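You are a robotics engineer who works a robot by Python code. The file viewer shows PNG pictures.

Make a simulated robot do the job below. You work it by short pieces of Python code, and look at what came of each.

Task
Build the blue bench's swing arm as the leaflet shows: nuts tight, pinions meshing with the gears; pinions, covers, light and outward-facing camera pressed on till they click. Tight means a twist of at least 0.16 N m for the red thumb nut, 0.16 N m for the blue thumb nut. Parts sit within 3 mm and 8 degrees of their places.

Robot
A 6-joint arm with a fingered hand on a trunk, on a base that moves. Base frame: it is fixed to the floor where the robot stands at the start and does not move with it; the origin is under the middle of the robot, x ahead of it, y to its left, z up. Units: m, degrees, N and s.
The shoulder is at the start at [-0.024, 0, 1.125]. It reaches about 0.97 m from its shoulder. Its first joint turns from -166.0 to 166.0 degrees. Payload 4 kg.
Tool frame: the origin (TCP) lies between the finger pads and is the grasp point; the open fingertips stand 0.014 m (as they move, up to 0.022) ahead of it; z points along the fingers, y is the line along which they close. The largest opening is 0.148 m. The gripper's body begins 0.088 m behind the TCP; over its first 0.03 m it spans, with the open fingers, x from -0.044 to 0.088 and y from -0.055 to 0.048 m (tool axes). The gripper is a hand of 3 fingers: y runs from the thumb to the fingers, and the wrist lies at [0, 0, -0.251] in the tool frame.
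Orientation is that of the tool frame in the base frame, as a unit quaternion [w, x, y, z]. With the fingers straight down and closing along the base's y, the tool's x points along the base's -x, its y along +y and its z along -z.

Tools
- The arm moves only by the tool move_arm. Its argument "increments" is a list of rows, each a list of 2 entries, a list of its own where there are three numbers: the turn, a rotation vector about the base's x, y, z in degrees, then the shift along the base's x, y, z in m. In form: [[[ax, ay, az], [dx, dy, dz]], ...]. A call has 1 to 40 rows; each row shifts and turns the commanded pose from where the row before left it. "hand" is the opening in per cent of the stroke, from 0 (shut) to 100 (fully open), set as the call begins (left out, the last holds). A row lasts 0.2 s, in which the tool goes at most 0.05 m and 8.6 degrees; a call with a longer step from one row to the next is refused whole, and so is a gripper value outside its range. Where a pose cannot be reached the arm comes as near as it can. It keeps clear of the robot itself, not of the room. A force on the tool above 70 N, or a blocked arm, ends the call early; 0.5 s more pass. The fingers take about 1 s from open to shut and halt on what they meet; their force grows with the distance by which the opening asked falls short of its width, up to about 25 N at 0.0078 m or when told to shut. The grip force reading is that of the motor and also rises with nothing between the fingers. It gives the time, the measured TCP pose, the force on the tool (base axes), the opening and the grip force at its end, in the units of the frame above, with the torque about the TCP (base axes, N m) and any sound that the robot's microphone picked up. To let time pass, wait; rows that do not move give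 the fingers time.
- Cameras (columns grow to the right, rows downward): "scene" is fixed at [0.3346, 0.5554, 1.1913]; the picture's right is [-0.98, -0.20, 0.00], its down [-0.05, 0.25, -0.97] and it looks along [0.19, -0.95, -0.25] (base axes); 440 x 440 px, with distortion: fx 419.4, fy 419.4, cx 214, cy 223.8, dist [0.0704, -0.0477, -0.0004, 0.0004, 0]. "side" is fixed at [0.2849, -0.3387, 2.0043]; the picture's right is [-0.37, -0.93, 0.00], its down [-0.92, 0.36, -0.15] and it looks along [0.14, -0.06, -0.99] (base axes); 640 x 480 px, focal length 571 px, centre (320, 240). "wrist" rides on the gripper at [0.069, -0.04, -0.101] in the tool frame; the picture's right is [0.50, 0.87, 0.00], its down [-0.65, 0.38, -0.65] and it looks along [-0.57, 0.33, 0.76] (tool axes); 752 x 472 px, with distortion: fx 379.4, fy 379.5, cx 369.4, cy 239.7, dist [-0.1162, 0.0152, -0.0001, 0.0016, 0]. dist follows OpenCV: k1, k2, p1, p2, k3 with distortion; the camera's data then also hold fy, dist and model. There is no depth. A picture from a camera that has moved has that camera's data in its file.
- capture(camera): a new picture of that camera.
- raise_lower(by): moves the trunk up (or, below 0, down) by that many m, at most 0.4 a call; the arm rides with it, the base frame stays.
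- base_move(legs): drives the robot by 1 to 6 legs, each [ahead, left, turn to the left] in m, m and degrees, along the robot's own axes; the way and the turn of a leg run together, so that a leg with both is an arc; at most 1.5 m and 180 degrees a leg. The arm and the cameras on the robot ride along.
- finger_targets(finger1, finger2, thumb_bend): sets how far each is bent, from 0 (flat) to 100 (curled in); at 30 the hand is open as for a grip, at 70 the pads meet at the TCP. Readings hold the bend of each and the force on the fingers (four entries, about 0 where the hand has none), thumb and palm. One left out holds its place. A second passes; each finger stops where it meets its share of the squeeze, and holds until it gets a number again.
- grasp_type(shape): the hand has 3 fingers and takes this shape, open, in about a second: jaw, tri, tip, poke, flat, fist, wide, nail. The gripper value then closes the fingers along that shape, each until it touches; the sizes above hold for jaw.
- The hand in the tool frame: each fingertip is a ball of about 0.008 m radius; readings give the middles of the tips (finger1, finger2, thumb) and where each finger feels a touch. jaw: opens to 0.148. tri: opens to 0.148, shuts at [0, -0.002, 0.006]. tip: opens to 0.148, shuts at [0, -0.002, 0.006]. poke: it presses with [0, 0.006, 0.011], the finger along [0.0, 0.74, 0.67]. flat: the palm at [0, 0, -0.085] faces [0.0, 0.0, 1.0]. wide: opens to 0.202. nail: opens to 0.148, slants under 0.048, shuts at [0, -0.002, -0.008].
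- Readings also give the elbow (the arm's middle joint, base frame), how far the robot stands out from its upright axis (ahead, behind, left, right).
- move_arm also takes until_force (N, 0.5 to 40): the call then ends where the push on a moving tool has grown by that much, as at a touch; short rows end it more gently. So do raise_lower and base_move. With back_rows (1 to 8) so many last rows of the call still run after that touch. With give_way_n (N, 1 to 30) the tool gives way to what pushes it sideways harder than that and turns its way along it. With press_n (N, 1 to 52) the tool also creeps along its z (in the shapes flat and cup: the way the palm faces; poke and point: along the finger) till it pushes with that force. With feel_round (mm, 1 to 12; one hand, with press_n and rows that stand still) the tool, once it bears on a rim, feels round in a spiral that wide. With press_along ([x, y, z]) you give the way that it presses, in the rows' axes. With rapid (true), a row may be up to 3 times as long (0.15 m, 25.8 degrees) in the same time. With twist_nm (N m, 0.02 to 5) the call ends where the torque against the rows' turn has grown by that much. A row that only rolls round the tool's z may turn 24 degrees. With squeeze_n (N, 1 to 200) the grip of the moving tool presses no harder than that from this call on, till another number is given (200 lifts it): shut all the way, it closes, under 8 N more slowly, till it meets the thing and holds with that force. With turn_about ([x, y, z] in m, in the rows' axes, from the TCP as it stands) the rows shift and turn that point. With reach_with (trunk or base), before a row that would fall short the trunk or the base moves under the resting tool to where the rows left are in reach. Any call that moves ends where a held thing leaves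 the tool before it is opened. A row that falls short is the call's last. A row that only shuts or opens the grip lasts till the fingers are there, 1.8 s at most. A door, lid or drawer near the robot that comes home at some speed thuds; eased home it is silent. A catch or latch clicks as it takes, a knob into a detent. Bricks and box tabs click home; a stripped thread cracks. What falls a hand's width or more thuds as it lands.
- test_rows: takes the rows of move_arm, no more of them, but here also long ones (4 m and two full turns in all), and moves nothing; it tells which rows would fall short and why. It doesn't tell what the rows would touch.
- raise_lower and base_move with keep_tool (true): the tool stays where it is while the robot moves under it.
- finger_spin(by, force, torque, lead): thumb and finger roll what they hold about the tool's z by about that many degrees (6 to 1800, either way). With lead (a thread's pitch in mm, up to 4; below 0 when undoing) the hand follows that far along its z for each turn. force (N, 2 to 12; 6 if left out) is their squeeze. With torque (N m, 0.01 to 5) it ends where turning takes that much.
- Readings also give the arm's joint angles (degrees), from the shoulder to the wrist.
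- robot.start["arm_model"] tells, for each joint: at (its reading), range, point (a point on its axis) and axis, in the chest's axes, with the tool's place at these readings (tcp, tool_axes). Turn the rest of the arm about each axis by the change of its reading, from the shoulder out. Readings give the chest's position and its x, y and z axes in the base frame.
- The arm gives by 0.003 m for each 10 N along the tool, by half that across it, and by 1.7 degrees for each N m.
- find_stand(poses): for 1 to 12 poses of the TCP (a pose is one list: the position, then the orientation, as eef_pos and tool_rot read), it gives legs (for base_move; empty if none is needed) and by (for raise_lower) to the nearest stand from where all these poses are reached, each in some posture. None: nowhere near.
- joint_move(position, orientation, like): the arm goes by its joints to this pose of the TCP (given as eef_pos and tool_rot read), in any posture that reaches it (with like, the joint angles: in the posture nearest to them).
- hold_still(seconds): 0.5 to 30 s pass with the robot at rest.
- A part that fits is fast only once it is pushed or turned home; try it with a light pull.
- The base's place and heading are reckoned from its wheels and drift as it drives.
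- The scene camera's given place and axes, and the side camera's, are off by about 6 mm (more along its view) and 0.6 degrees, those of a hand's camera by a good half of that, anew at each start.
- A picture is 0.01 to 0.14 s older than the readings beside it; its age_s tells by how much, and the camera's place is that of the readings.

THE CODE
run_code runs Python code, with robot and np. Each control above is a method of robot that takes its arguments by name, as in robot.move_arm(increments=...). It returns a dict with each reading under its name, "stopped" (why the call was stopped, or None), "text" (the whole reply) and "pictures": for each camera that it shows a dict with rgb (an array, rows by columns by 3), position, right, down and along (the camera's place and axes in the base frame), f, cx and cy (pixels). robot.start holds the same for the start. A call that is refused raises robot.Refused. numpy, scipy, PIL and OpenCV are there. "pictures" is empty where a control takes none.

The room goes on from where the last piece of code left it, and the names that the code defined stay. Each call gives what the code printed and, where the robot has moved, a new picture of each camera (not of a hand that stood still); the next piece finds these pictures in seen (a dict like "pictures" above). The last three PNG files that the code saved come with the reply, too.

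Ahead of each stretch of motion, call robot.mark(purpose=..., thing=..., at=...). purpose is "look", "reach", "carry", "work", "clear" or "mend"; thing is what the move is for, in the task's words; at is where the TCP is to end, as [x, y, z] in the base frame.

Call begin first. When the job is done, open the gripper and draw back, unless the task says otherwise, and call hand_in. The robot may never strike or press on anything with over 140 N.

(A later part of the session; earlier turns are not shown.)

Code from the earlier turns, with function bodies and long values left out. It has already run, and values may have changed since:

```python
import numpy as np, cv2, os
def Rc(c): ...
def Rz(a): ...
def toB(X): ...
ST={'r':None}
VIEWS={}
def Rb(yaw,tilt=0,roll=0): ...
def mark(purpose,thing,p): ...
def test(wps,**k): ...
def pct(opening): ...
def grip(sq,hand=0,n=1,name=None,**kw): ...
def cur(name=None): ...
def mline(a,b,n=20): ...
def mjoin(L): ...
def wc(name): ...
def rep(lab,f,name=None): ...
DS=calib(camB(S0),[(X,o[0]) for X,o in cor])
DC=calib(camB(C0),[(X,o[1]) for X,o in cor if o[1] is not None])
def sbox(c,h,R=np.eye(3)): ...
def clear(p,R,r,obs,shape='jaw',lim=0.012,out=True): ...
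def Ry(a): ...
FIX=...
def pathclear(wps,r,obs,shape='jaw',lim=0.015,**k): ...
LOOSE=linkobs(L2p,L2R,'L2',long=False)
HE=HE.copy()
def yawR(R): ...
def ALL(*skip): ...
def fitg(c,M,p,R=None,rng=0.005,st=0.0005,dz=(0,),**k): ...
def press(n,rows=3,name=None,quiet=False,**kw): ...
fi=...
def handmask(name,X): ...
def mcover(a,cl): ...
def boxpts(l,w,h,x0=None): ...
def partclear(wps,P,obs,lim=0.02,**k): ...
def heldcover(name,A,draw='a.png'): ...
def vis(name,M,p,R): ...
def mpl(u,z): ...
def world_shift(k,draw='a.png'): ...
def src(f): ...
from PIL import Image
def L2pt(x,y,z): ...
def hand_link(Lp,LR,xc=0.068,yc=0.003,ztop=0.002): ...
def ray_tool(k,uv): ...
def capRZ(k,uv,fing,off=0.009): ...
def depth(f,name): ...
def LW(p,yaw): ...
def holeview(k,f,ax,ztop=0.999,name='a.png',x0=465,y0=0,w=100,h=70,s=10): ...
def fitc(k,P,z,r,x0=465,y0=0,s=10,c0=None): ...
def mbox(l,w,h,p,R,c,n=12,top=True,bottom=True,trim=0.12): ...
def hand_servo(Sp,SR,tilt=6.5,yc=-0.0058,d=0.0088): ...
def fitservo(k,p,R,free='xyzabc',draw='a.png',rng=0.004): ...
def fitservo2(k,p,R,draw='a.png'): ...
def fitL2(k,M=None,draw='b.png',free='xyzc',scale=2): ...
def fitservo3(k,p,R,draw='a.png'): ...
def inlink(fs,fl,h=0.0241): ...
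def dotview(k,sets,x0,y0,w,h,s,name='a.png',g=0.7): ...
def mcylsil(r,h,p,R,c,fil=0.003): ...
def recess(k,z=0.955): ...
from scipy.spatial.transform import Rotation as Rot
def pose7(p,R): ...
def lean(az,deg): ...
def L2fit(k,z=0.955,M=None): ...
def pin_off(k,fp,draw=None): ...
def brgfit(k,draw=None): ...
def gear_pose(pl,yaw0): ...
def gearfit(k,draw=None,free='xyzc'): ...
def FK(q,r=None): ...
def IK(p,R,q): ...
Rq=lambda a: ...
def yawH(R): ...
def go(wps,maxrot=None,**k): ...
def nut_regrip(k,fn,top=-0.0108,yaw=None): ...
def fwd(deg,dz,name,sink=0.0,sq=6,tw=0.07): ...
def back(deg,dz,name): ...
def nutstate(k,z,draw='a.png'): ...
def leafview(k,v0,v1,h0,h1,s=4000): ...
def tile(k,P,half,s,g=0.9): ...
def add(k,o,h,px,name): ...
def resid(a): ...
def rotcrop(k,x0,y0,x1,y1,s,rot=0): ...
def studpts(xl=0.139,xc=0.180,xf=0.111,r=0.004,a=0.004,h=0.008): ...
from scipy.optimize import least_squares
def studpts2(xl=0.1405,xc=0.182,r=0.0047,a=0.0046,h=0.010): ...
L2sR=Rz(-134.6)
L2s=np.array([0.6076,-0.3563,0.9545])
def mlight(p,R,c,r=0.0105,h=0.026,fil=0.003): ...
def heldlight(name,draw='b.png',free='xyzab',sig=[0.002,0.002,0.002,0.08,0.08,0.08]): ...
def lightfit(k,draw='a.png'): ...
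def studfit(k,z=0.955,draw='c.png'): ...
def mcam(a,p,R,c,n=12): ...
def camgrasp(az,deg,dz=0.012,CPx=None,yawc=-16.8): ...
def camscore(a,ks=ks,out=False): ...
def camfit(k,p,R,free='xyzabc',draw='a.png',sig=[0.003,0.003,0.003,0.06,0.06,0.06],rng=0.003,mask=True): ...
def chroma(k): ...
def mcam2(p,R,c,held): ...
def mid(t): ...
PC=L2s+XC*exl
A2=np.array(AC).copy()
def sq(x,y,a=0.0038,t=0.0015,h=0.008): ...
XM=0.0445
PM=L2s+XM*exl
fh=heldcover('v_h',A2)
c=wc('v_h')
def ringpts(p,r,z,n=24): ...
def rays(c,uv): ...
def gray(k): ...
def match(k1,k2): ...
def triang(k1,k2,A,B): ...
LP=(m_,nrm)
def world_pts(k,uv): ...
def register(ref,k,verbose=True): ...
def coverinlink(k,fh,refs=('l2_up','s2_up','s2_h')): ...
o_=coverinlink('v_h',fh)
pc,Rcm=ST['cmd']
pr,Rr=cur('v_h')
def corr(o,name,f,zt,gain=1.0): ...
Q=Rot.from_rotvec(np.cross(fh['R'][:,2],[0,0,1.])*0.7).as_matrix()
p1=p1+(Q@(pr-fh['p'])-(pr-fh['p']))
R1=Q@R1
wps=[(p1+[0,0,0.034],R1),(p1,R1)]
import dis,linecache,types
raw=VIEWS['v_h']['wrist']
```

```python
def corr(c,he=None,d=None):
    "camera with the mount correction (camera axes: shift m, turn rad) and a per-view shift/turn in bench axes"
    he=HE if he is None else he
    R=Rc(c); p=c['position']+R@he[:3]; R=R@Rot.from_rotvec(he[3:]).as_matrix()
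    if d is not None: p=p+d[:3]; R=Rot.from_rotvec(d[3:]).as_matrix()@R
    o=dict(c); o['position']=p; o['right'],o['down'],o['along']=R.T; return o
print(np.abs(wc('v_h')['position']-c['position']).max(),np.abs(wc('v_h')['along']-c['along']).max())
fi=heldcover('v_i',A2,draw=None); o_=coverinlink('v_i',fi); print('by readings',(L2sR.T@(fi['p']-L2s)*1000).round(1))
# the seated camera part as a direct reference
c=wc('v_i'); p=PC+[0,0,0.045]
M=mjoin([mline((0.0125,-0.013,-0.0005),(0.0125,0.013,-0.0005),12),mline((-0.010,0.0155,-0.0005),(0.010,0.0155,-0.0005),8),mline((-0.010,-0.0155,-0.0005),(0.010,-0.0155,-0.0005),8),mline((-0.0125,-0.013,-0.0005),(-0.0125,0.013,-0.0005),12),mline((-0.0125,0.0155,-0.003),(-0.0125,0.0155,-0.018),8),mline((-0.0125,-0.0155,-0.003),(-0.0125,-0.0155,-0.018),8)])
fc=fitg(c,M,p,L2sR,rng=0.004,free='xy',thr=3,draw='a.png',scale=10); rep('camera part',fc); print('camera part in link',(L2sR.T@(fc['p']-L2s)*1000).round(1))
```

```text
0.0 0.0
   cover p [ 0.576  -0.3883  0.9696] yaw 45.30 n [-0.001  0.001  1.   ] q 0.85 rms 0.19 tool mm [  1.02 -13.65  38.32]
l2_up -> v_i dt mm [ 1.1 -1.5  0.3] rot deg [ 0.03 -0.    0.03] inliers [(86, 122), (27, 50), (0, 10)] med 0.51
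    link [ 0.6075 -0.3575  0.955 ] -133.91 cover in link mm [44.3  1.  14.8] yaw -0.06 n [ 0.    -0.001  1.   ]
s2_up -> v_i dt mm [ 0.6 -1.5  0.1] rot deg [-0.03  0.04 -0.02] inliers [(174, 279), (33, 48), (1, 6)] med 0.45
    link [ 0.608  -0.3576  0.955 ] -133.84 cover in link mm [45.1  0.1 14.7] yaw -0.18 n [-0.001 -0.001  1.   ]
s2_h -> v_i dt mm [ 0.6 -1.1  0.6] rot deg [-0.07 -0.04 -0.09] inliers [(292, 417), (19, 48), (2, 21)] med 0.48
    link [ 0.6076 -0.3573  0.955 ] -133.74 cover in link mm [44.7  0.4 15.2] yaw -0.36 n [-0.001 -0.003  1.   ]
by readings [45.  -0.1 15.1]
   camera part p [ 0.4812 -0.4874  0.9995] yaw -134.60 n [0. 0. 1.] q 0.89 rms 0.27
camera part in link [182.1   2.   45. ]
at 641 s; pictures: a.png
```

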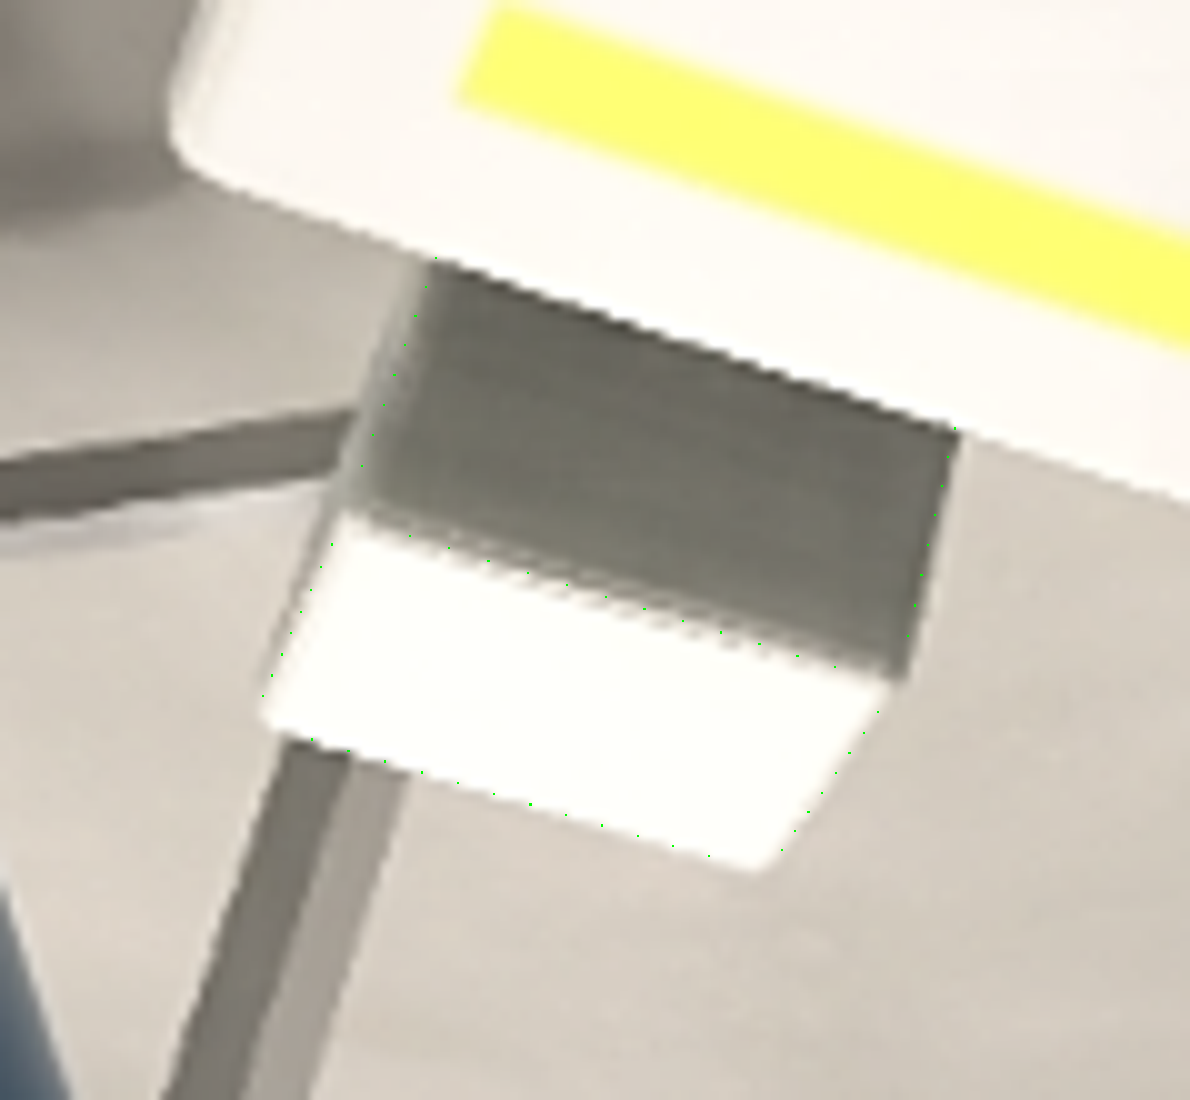

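```python
pc,Rcm=ST['cmd']; pr,Rr=cur('v_i')
Q=Rz(0.25); R1=Q@Rcm; p1=pc+(Q@(pr-fi['p'])-(pr-fi['p']))+[0,0,-0.0165]
test([(p1,R1)])
mark('work','short cover',p1)
r=go([(p1,R1)],name='v_s',until_force=6)
fs_=heldcover('v_s',A2,draw=None); o_=coverinlink('v_s',fs_,refs=('s2_h',)); print('by readings',(L2sR.T@(fs_['p']-L2s)*1000).round(1))
```

```text
2 every row is in reach
fingertips at the last pose, as now bent (base frame): [[0.397, -0.616, 0.987], [0.338, -0.638, 0.986], [0.345, -0.565, 0.987]]
t 642.4 p [ 0.5856 -0.3993  0.998 ] yaw -135.0 z [-0.008  0.011 -1.   ] F [ 3.1  1.7 -0.7] M [ 0.03 -0.01 -0.05] open 0.0689 gf 8.3 stop stopped in row 2: the force on the tool changed by as much as was asked; the commanded pose now lies on the row's line, as far along as the tool got
   ff [5.6, 6.7, 0.1, 0.1, 12.1, 0.0] tips [[0.0326, 0.0188, 0.0046], [-0.0311, 0.0196, 0.0057], [0.0003, -0.0478, 0.0063]] q [47.8, 24.1, 0.0, 99.4, 7.4, 52.4, -7.0]
   > touch: [[0.0319, 0.0129, 0.0063], [-0.0314, 0.0146, 0.0054], [0.0003, -0.0413, 0.0058]]
   > joints allow a turn about the tool's z of: [180.0, -160.0]
   > heard: snap
   > stopped in row 2: the force on the tool changed by as much as was asked; the commanded pose now lies on the row's line, as far along as the tool got
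   read-cmd mm [0. 0. 0.]
   cover p [ 0.5755 -0.3878  0.9583] yaw 45.62 n [0.    0.002 1.   ] q 0.82 rms 0.18 tool mm [  1.26 -13.72  38.29]
s2_h -> v_s dt mm [ 1.7 -1.3 -0.3] rot deg [-0.09 -0.09 -0.05] inliers [(363, 503), (26, 51), (0, 16)] med 0.4
    link [ 0.6076 -0.3573  0.955 ] -133.74 cover in link mm [44.   0.8  3. ] yaw 0.0 n [-0.002 -0.004  1.   ]
by readings [45.  -0.7  3.8]
at 642 s; pictures: scene, wrist, side
```

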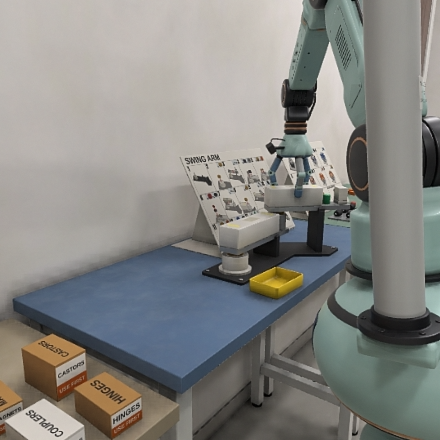

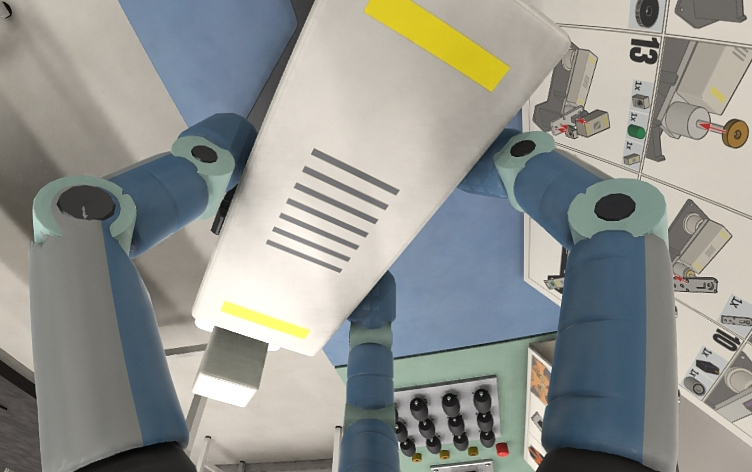

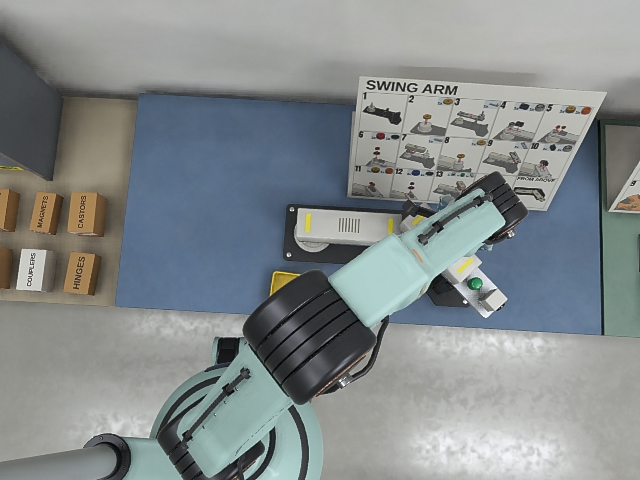

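```python
r=press(15,rows=4,name='v_p')
fp=heldcover('v_p',A2,draw=None); o_=coverinlink('v_p',fp,refs=('s2_h',))
Fz=max(toB(r['wrist_force'])[2],0)
p0,R0=ST['cmd']
r=go([(p0+[0,0,0.0003*Fz+0.003],R0)],name='v_p2',tail=2)
fp=heldcover('v_p2',A2,draw=None); o_=coverinlink('v_p2',fp,refs=('s2_h',))
```

```text
t 643.6 p [ 0.5853 -0.3997  0.9948] yaw -135.0 z [-0.008  0.011 -1.   ] F [ 2.2  1.4 13.8] M [ 0.09  0.14 -0.02] open 0.0692 gf 10.2 stop None
   ff [6.8, 8.3, 0.1, 0.1, 14.9, 0.0] tips [[0.0326, 0.0188, 0.0046], [-0.0307, 0.0193, 0.0045], [0.0003, -0.0478, 0.0063]] q [47.7, 24.4, 0.0, 99.3, 7.4, 52.3, -6.9]
   > mean force: [2.93, 0.89, 11.1]
   > touch: [[0.0313, 0.0132, 0.0051], [-0.0314, 0.014, 0.0051], [-0.0009, -0.0413, 0.0065]]
   > joints allow a turn about the tool's z of: [180.0, -160.0]
   cover p [ 0.5776 -0.3892  0.9586] yaw 45.73 n [-0.002  0.005  1.   ] q 0.85 rms 0.19 tool mm [  1.44 -13.87  36.67]
s2_h -> v_p dt mm [ 0.1 -0.3 -0.8] rot deg [ 0.01  0.05 -0.15] inliers [(366, 481), (22, 39), (2, 21)] med 0.4
    link [ 0.6076 -0.3573  0.955 ] -133.74 cover in link mm [44.1  0.9  2.9] yaw 0.01 n [-0.003 -0.004  1.   ]
t 644.3 p [ 0.5848 -0.3999  0.9958] yaw -135.0 z [-0.008  0.011 -1.   ] F [0.7 1.4 0.2] M [-0.04  0.   -0.06] open 0.069 gf 9.2 stop None
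   ff [7.1, 7.5, 0.0, 0.0, 14.5, 0.0] tips [[0.0326, 0.0188, 0.0046], [-0.031, 0.0197, 0.005], [0.0003, -0.0478, 0.0063]] q [47.7, 24.1, 0.0, 99.4, 7.4, 52.3, -6.9]
   > mean force: [1.6, 0.9, 0.52]
   > touch: [[0.0324, 0.0129, 0.0051], [-0.0316, 0.0143, 0.0057], [-0.0004, -0.0422, 0.0059]]
   > joints allow a turn about the tool's z of: [180.0, -160.0]
   read-cmd mm [-1.1  0.1 -2.2]
   cover p [ 0.5774 -0.3882  0.958 ] yaw 45.67 n [-0.     0.002  1.   ] q 0.83 rms 0.17 tool mm [  1.17 -13.97  37.74]
s2_h -> v_p2 dt mm [-0. -1. -0.] rot deg [-0.1  -0.04 -0.09] inliers [(353, 487), (26, 49), (2, 14)] med 0.39
    link [ 0.6076 -0.3573  0.955 ] -133.74 cover in link mm [44.2  0.9  3.1] yaw 0.01 n [-0.002 -0.003  1.   ]
at 644 s; pictures: scene, wrist, side
```

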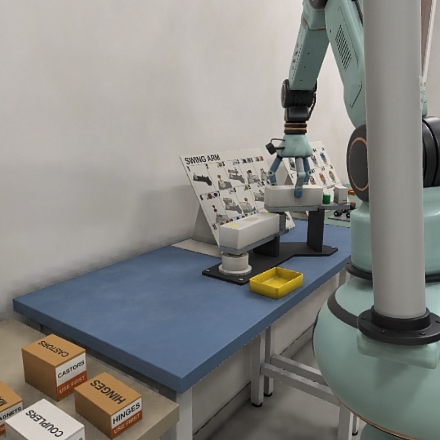

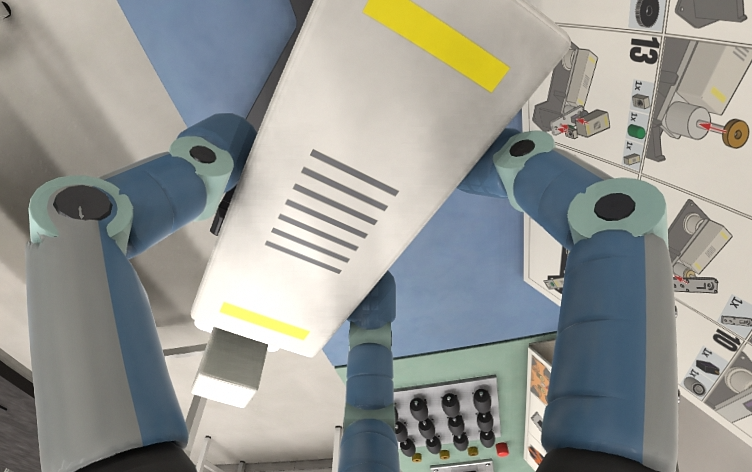

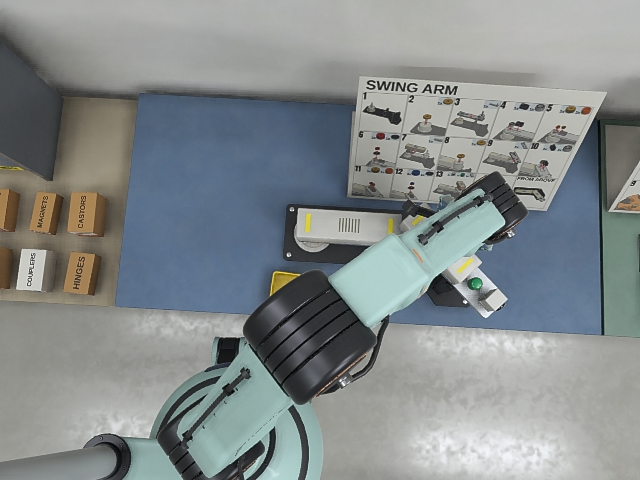

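```python
p0,R0=ST['cmd']
r=go([(p0+[0,0,0.0022],R0)],name='v_p3',tail=2)
fp=heldcover('v_p3',A2,draw=None); o_=coverinlink('v_p3',fp,refs=('s2_h',))
```

```text
t 645.0 p [ 0.5838 -0.4001  0.9975] yaw -135.0 z [-0.006  0.013 -1.   ] F [ 1.7  0.9 -3.2] M [-0.04 -0.06 -0.08] open 0.0689 gf 9.0 stop None
   ff [6.6, 7.5, 0.0, 0.1, 14.1, 0.0] tips [[0.0326, 0.0188, 0.0046], [-0.0313, 0.0198, 0.005], [0.0003, -0.0478, 0.0063]] q [47.8, 24.0, 0.0, 99.5, 7.4, 52.3, -7.0]
   > mean force: [1.66, 0.71, -3.92]
   > touch: [[0.0326, 0.0134, 0.0063], [-0.031, 0.0141, 0.0058], [-0.0006, -0.0425, 0.0064]]
   > joints allow a turn about the tool's z of: [180.0, -160.0]
   read-cmd mm [-2.1 -0.  -2.7]
   cover p [ 0.5765 -0.3878  0.9591] yaw 45.59 n [-0.002  0.003  1.   ] q 0.82 rms 0.17 tool mm [  1.37 -13.98  38.17]
s2_h -> v_p3 dt mm [ 0.8 -1.7 -0.9] rot deg [ 0.04 -0.04 -0.02] inliers [(331, 457), (39, 60), (1, 21)] med 0.38
    link [ 0.6076 -0.3573  0.955 ] -133.74 cover in link mm [44.2  0.9  3.1] yaw 0.01 n [ 0.    -0.004  1.   ]
at 645 s; pictures: scene, wrist, side
```

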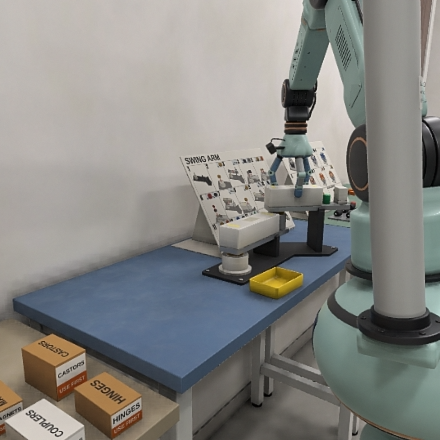

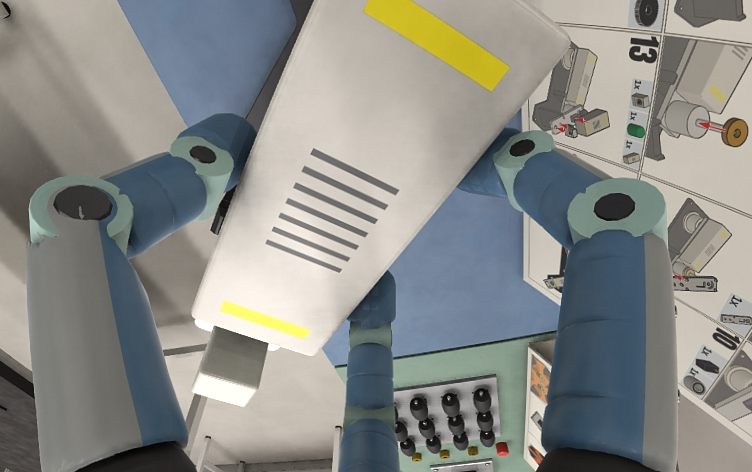

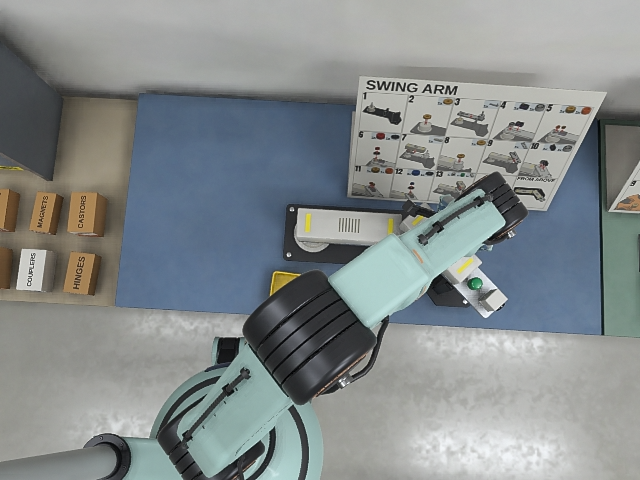

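```python
FIX['cover2S']=sbox(PM+[0,0,0.0255],np.array([0.074,0.028,0.025]),L2sR); LOOSE.pop('cover2',None)
p0,R0=ST['cmd']
pe=np.array([0.56,-0.13,1.12])
wps=[(p0+[0,0,0.07],R0),(pe,Rb(-120))]
test(wps); pathclear(wps,0.082,ALL(),'jaw',0.03); clear(p0,R0,0.056,ALL(),'jaw',0.02)
mark('clear','short cover',pe)
r=grip(15,hand=pct(0.10),n=1,name='v_r')
r=go(wps,maxrot=25,name='end',hand=100)
S=robot.capture(camera='side')['pictures']['side']; Image.fromarray(S['rgb'][170:340,250:560]).resize((1395,765),Image.BICUBIC).save('a.png')
S2=robot.capture(camera='scene')['pictures']['scene']; Image.fromarray(S2['rgb'][150:310,190:370]).resize((1080,960),Image.BICUBIC).save('b.png')
Image.fromarray(wc('end')['rgb']).resize((1504,944),Image.BICUBIC).save('c.png')
```

```text
11 every row is in reach
fingertips at the last pose, as now bent (base frame): [[0.489, -0.351, 1.113], [0.438, -0.387, 1.112], [0.425, -0.315, 1.112]]
   path cover2S f2dist 18.2 [ 0.586 -0.4    1.   ]
   clr cover2S:thtip 5.1 gear2:f1tip 15.5
t 646.6 p [ 0.5837 -0.4002  0.9975] yaw -134.9 z [-0.006  0.013 -1.   ] F [ 0.5 -1.   0.2] M [ 0.    0.02 -0.01] open 0.1001 gf 0.1 stop None
   ff [0.0, 0.0, 0.1, 0.1, 0.0, 0.0] tips [[0.0504, 0.0286, 0.0063], [-0.0517, 0.0279, 0.0059], [0.0006, -0.0584, 0.0056]] q [47.8, 24.1, 0.0, 99.3, 7.4, 52.5, -7.0]
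   > mean force: [0.21, 0.27, -0.75]
   > joints allow a turn about the tool's z of: [180.0, -160.0]
t 649.3 p [ 0.559  -0.1305  1.1183] yaw -120.5 z [-0.006 -0.003 -1.   ] F [-0.7 -0.2  0.2] M [-0.01  0.   -0.03] open 0.1476 gf 0.1 stop None
   ff [0.1, 0.0, 0.0, 0.1, 0.0, 0.0] tips [[0.0717, 0.0409, 0.0056], [-0.0715, 0.0404, 0.0065], [0.0003, -0.0819, 0.0055]] q [18.0, -10.1, 0.0, 121.5, 2.4, 61.6, 11.6]
   > joints allow a turn about the tool's z of: [160.0, -180.0]
   read-cmd mm [-1.  -0.5 -1.7]
at 649 s; pictures: scene, wrist, side, a.png, b.png, c.png
```

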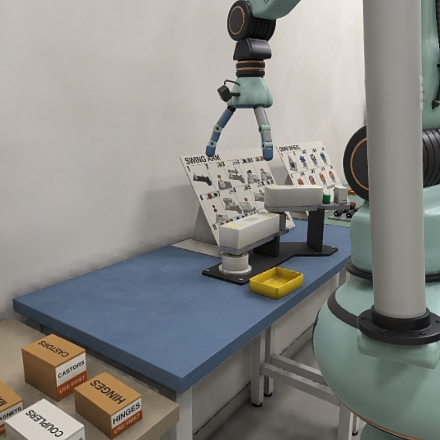

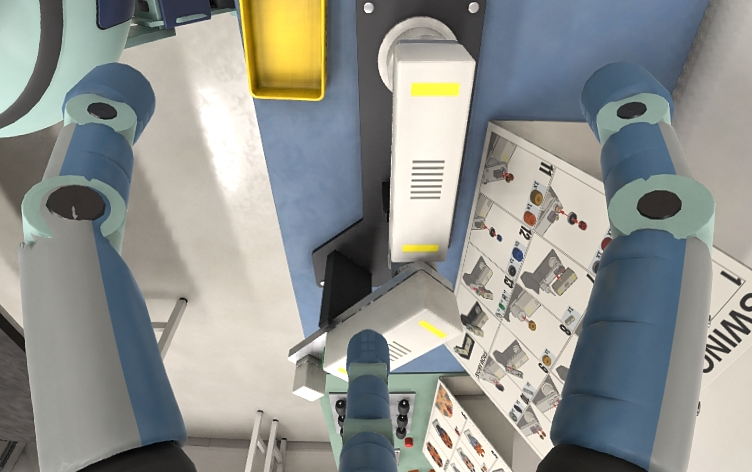

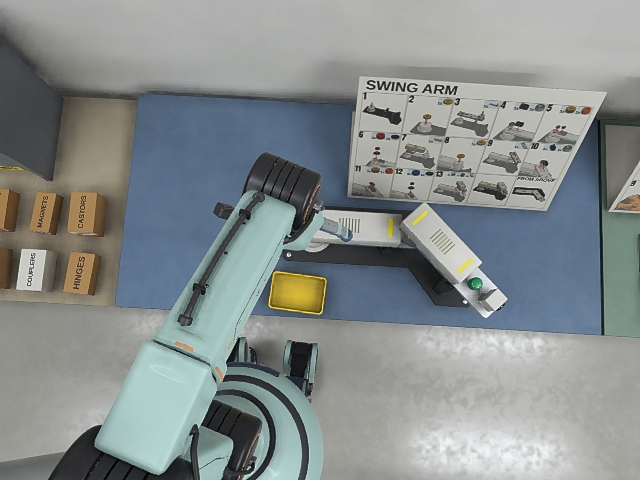

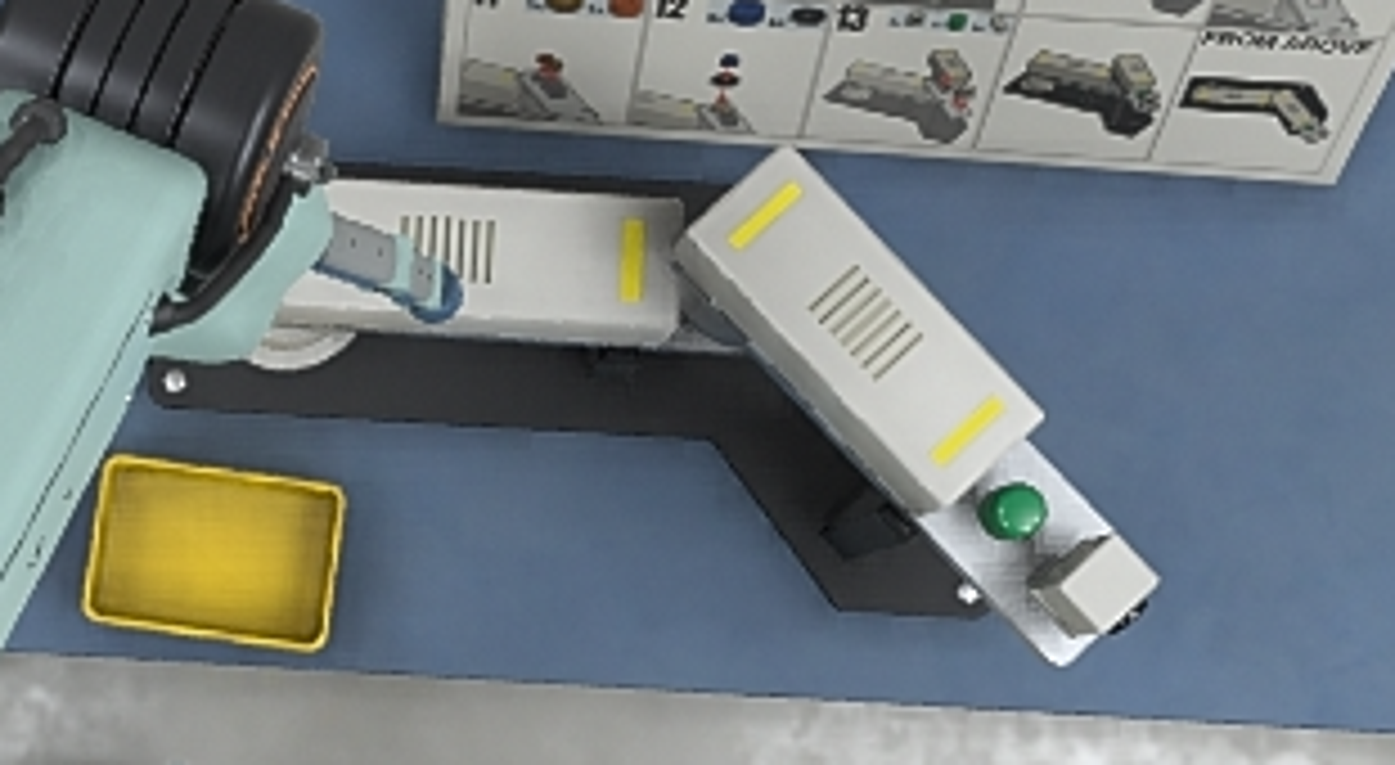

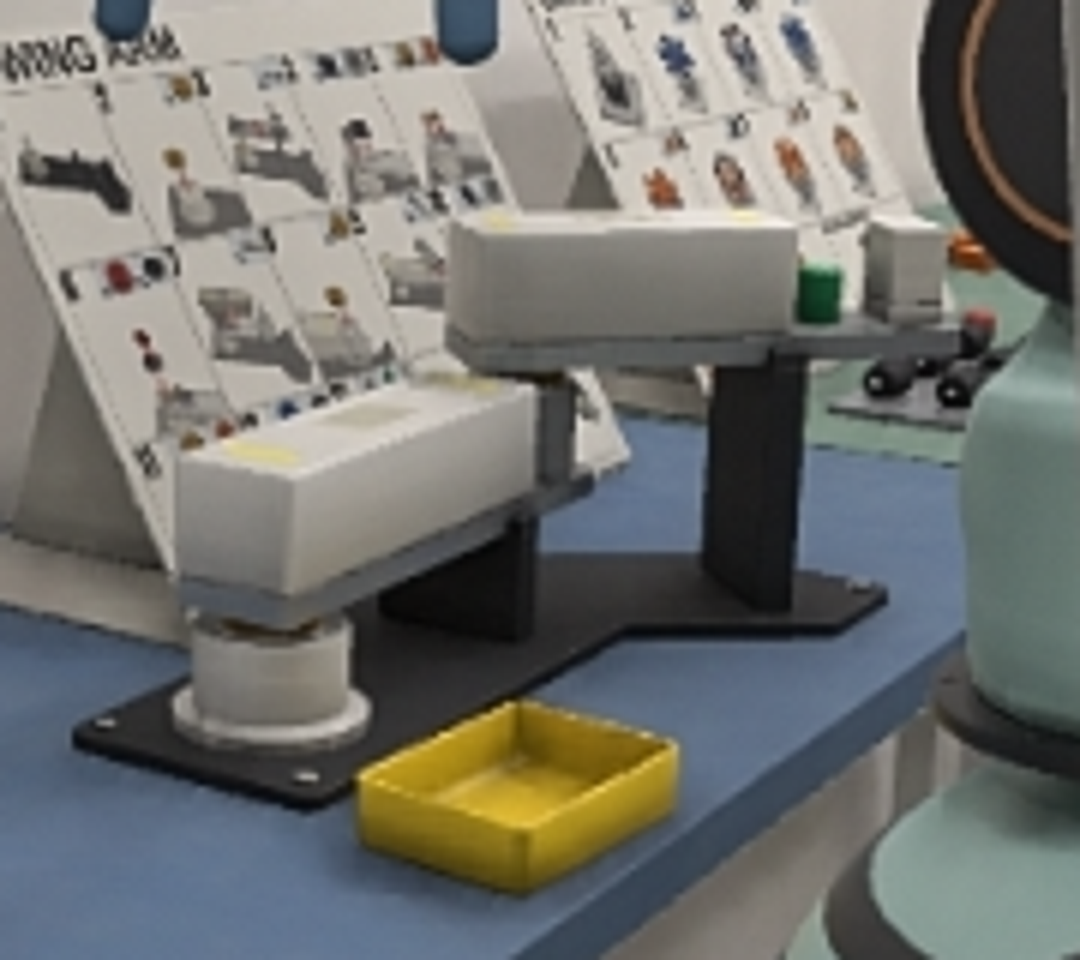

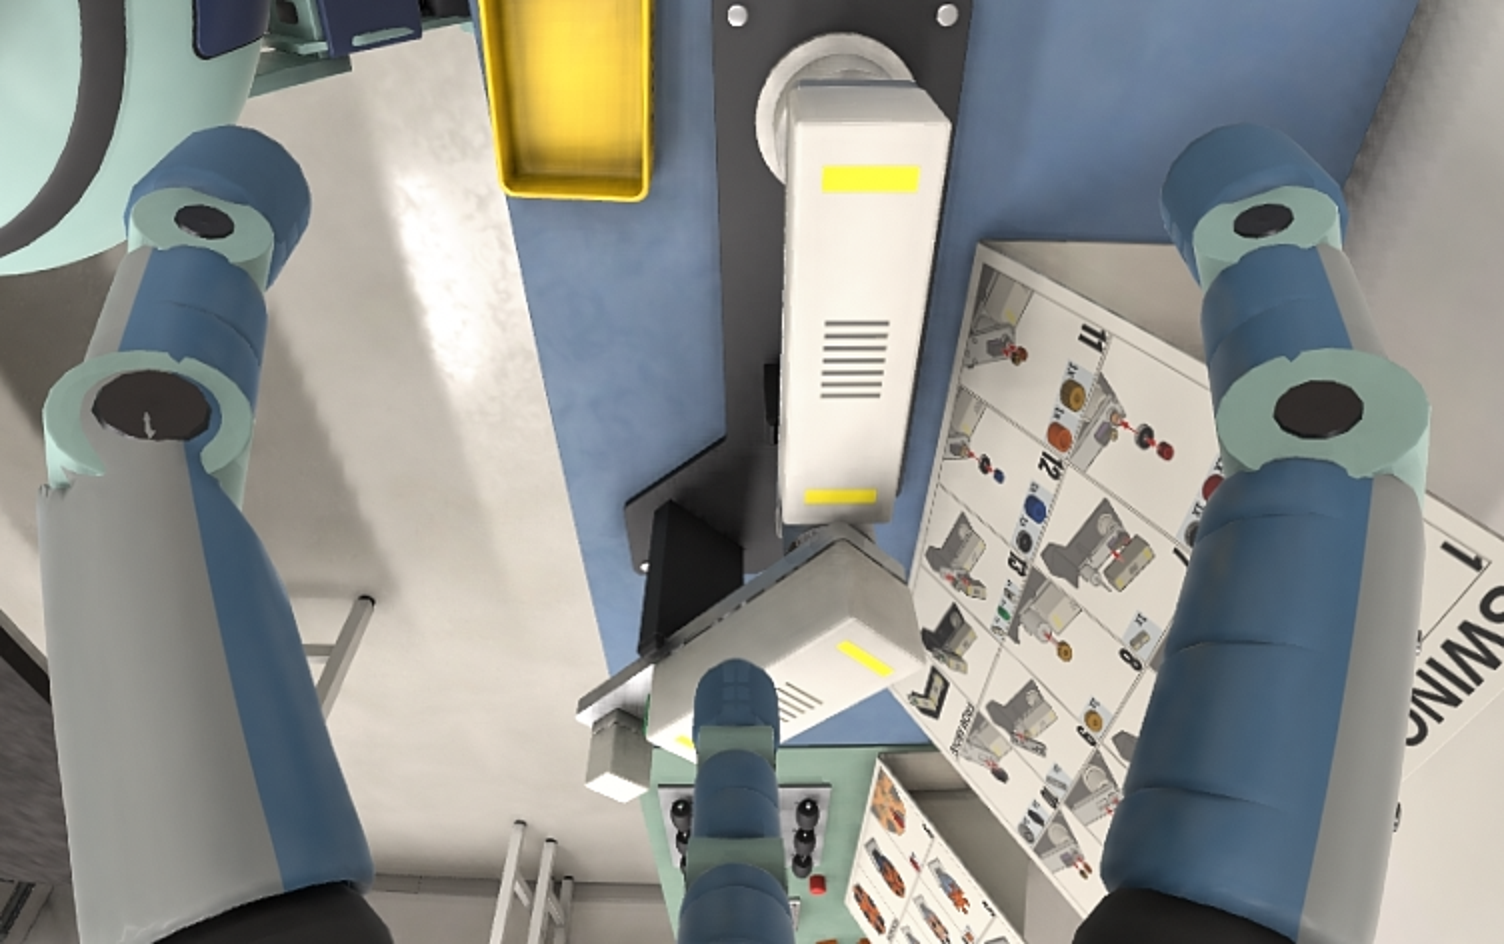

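Request:
hand_in()

```text
Handed in.
```

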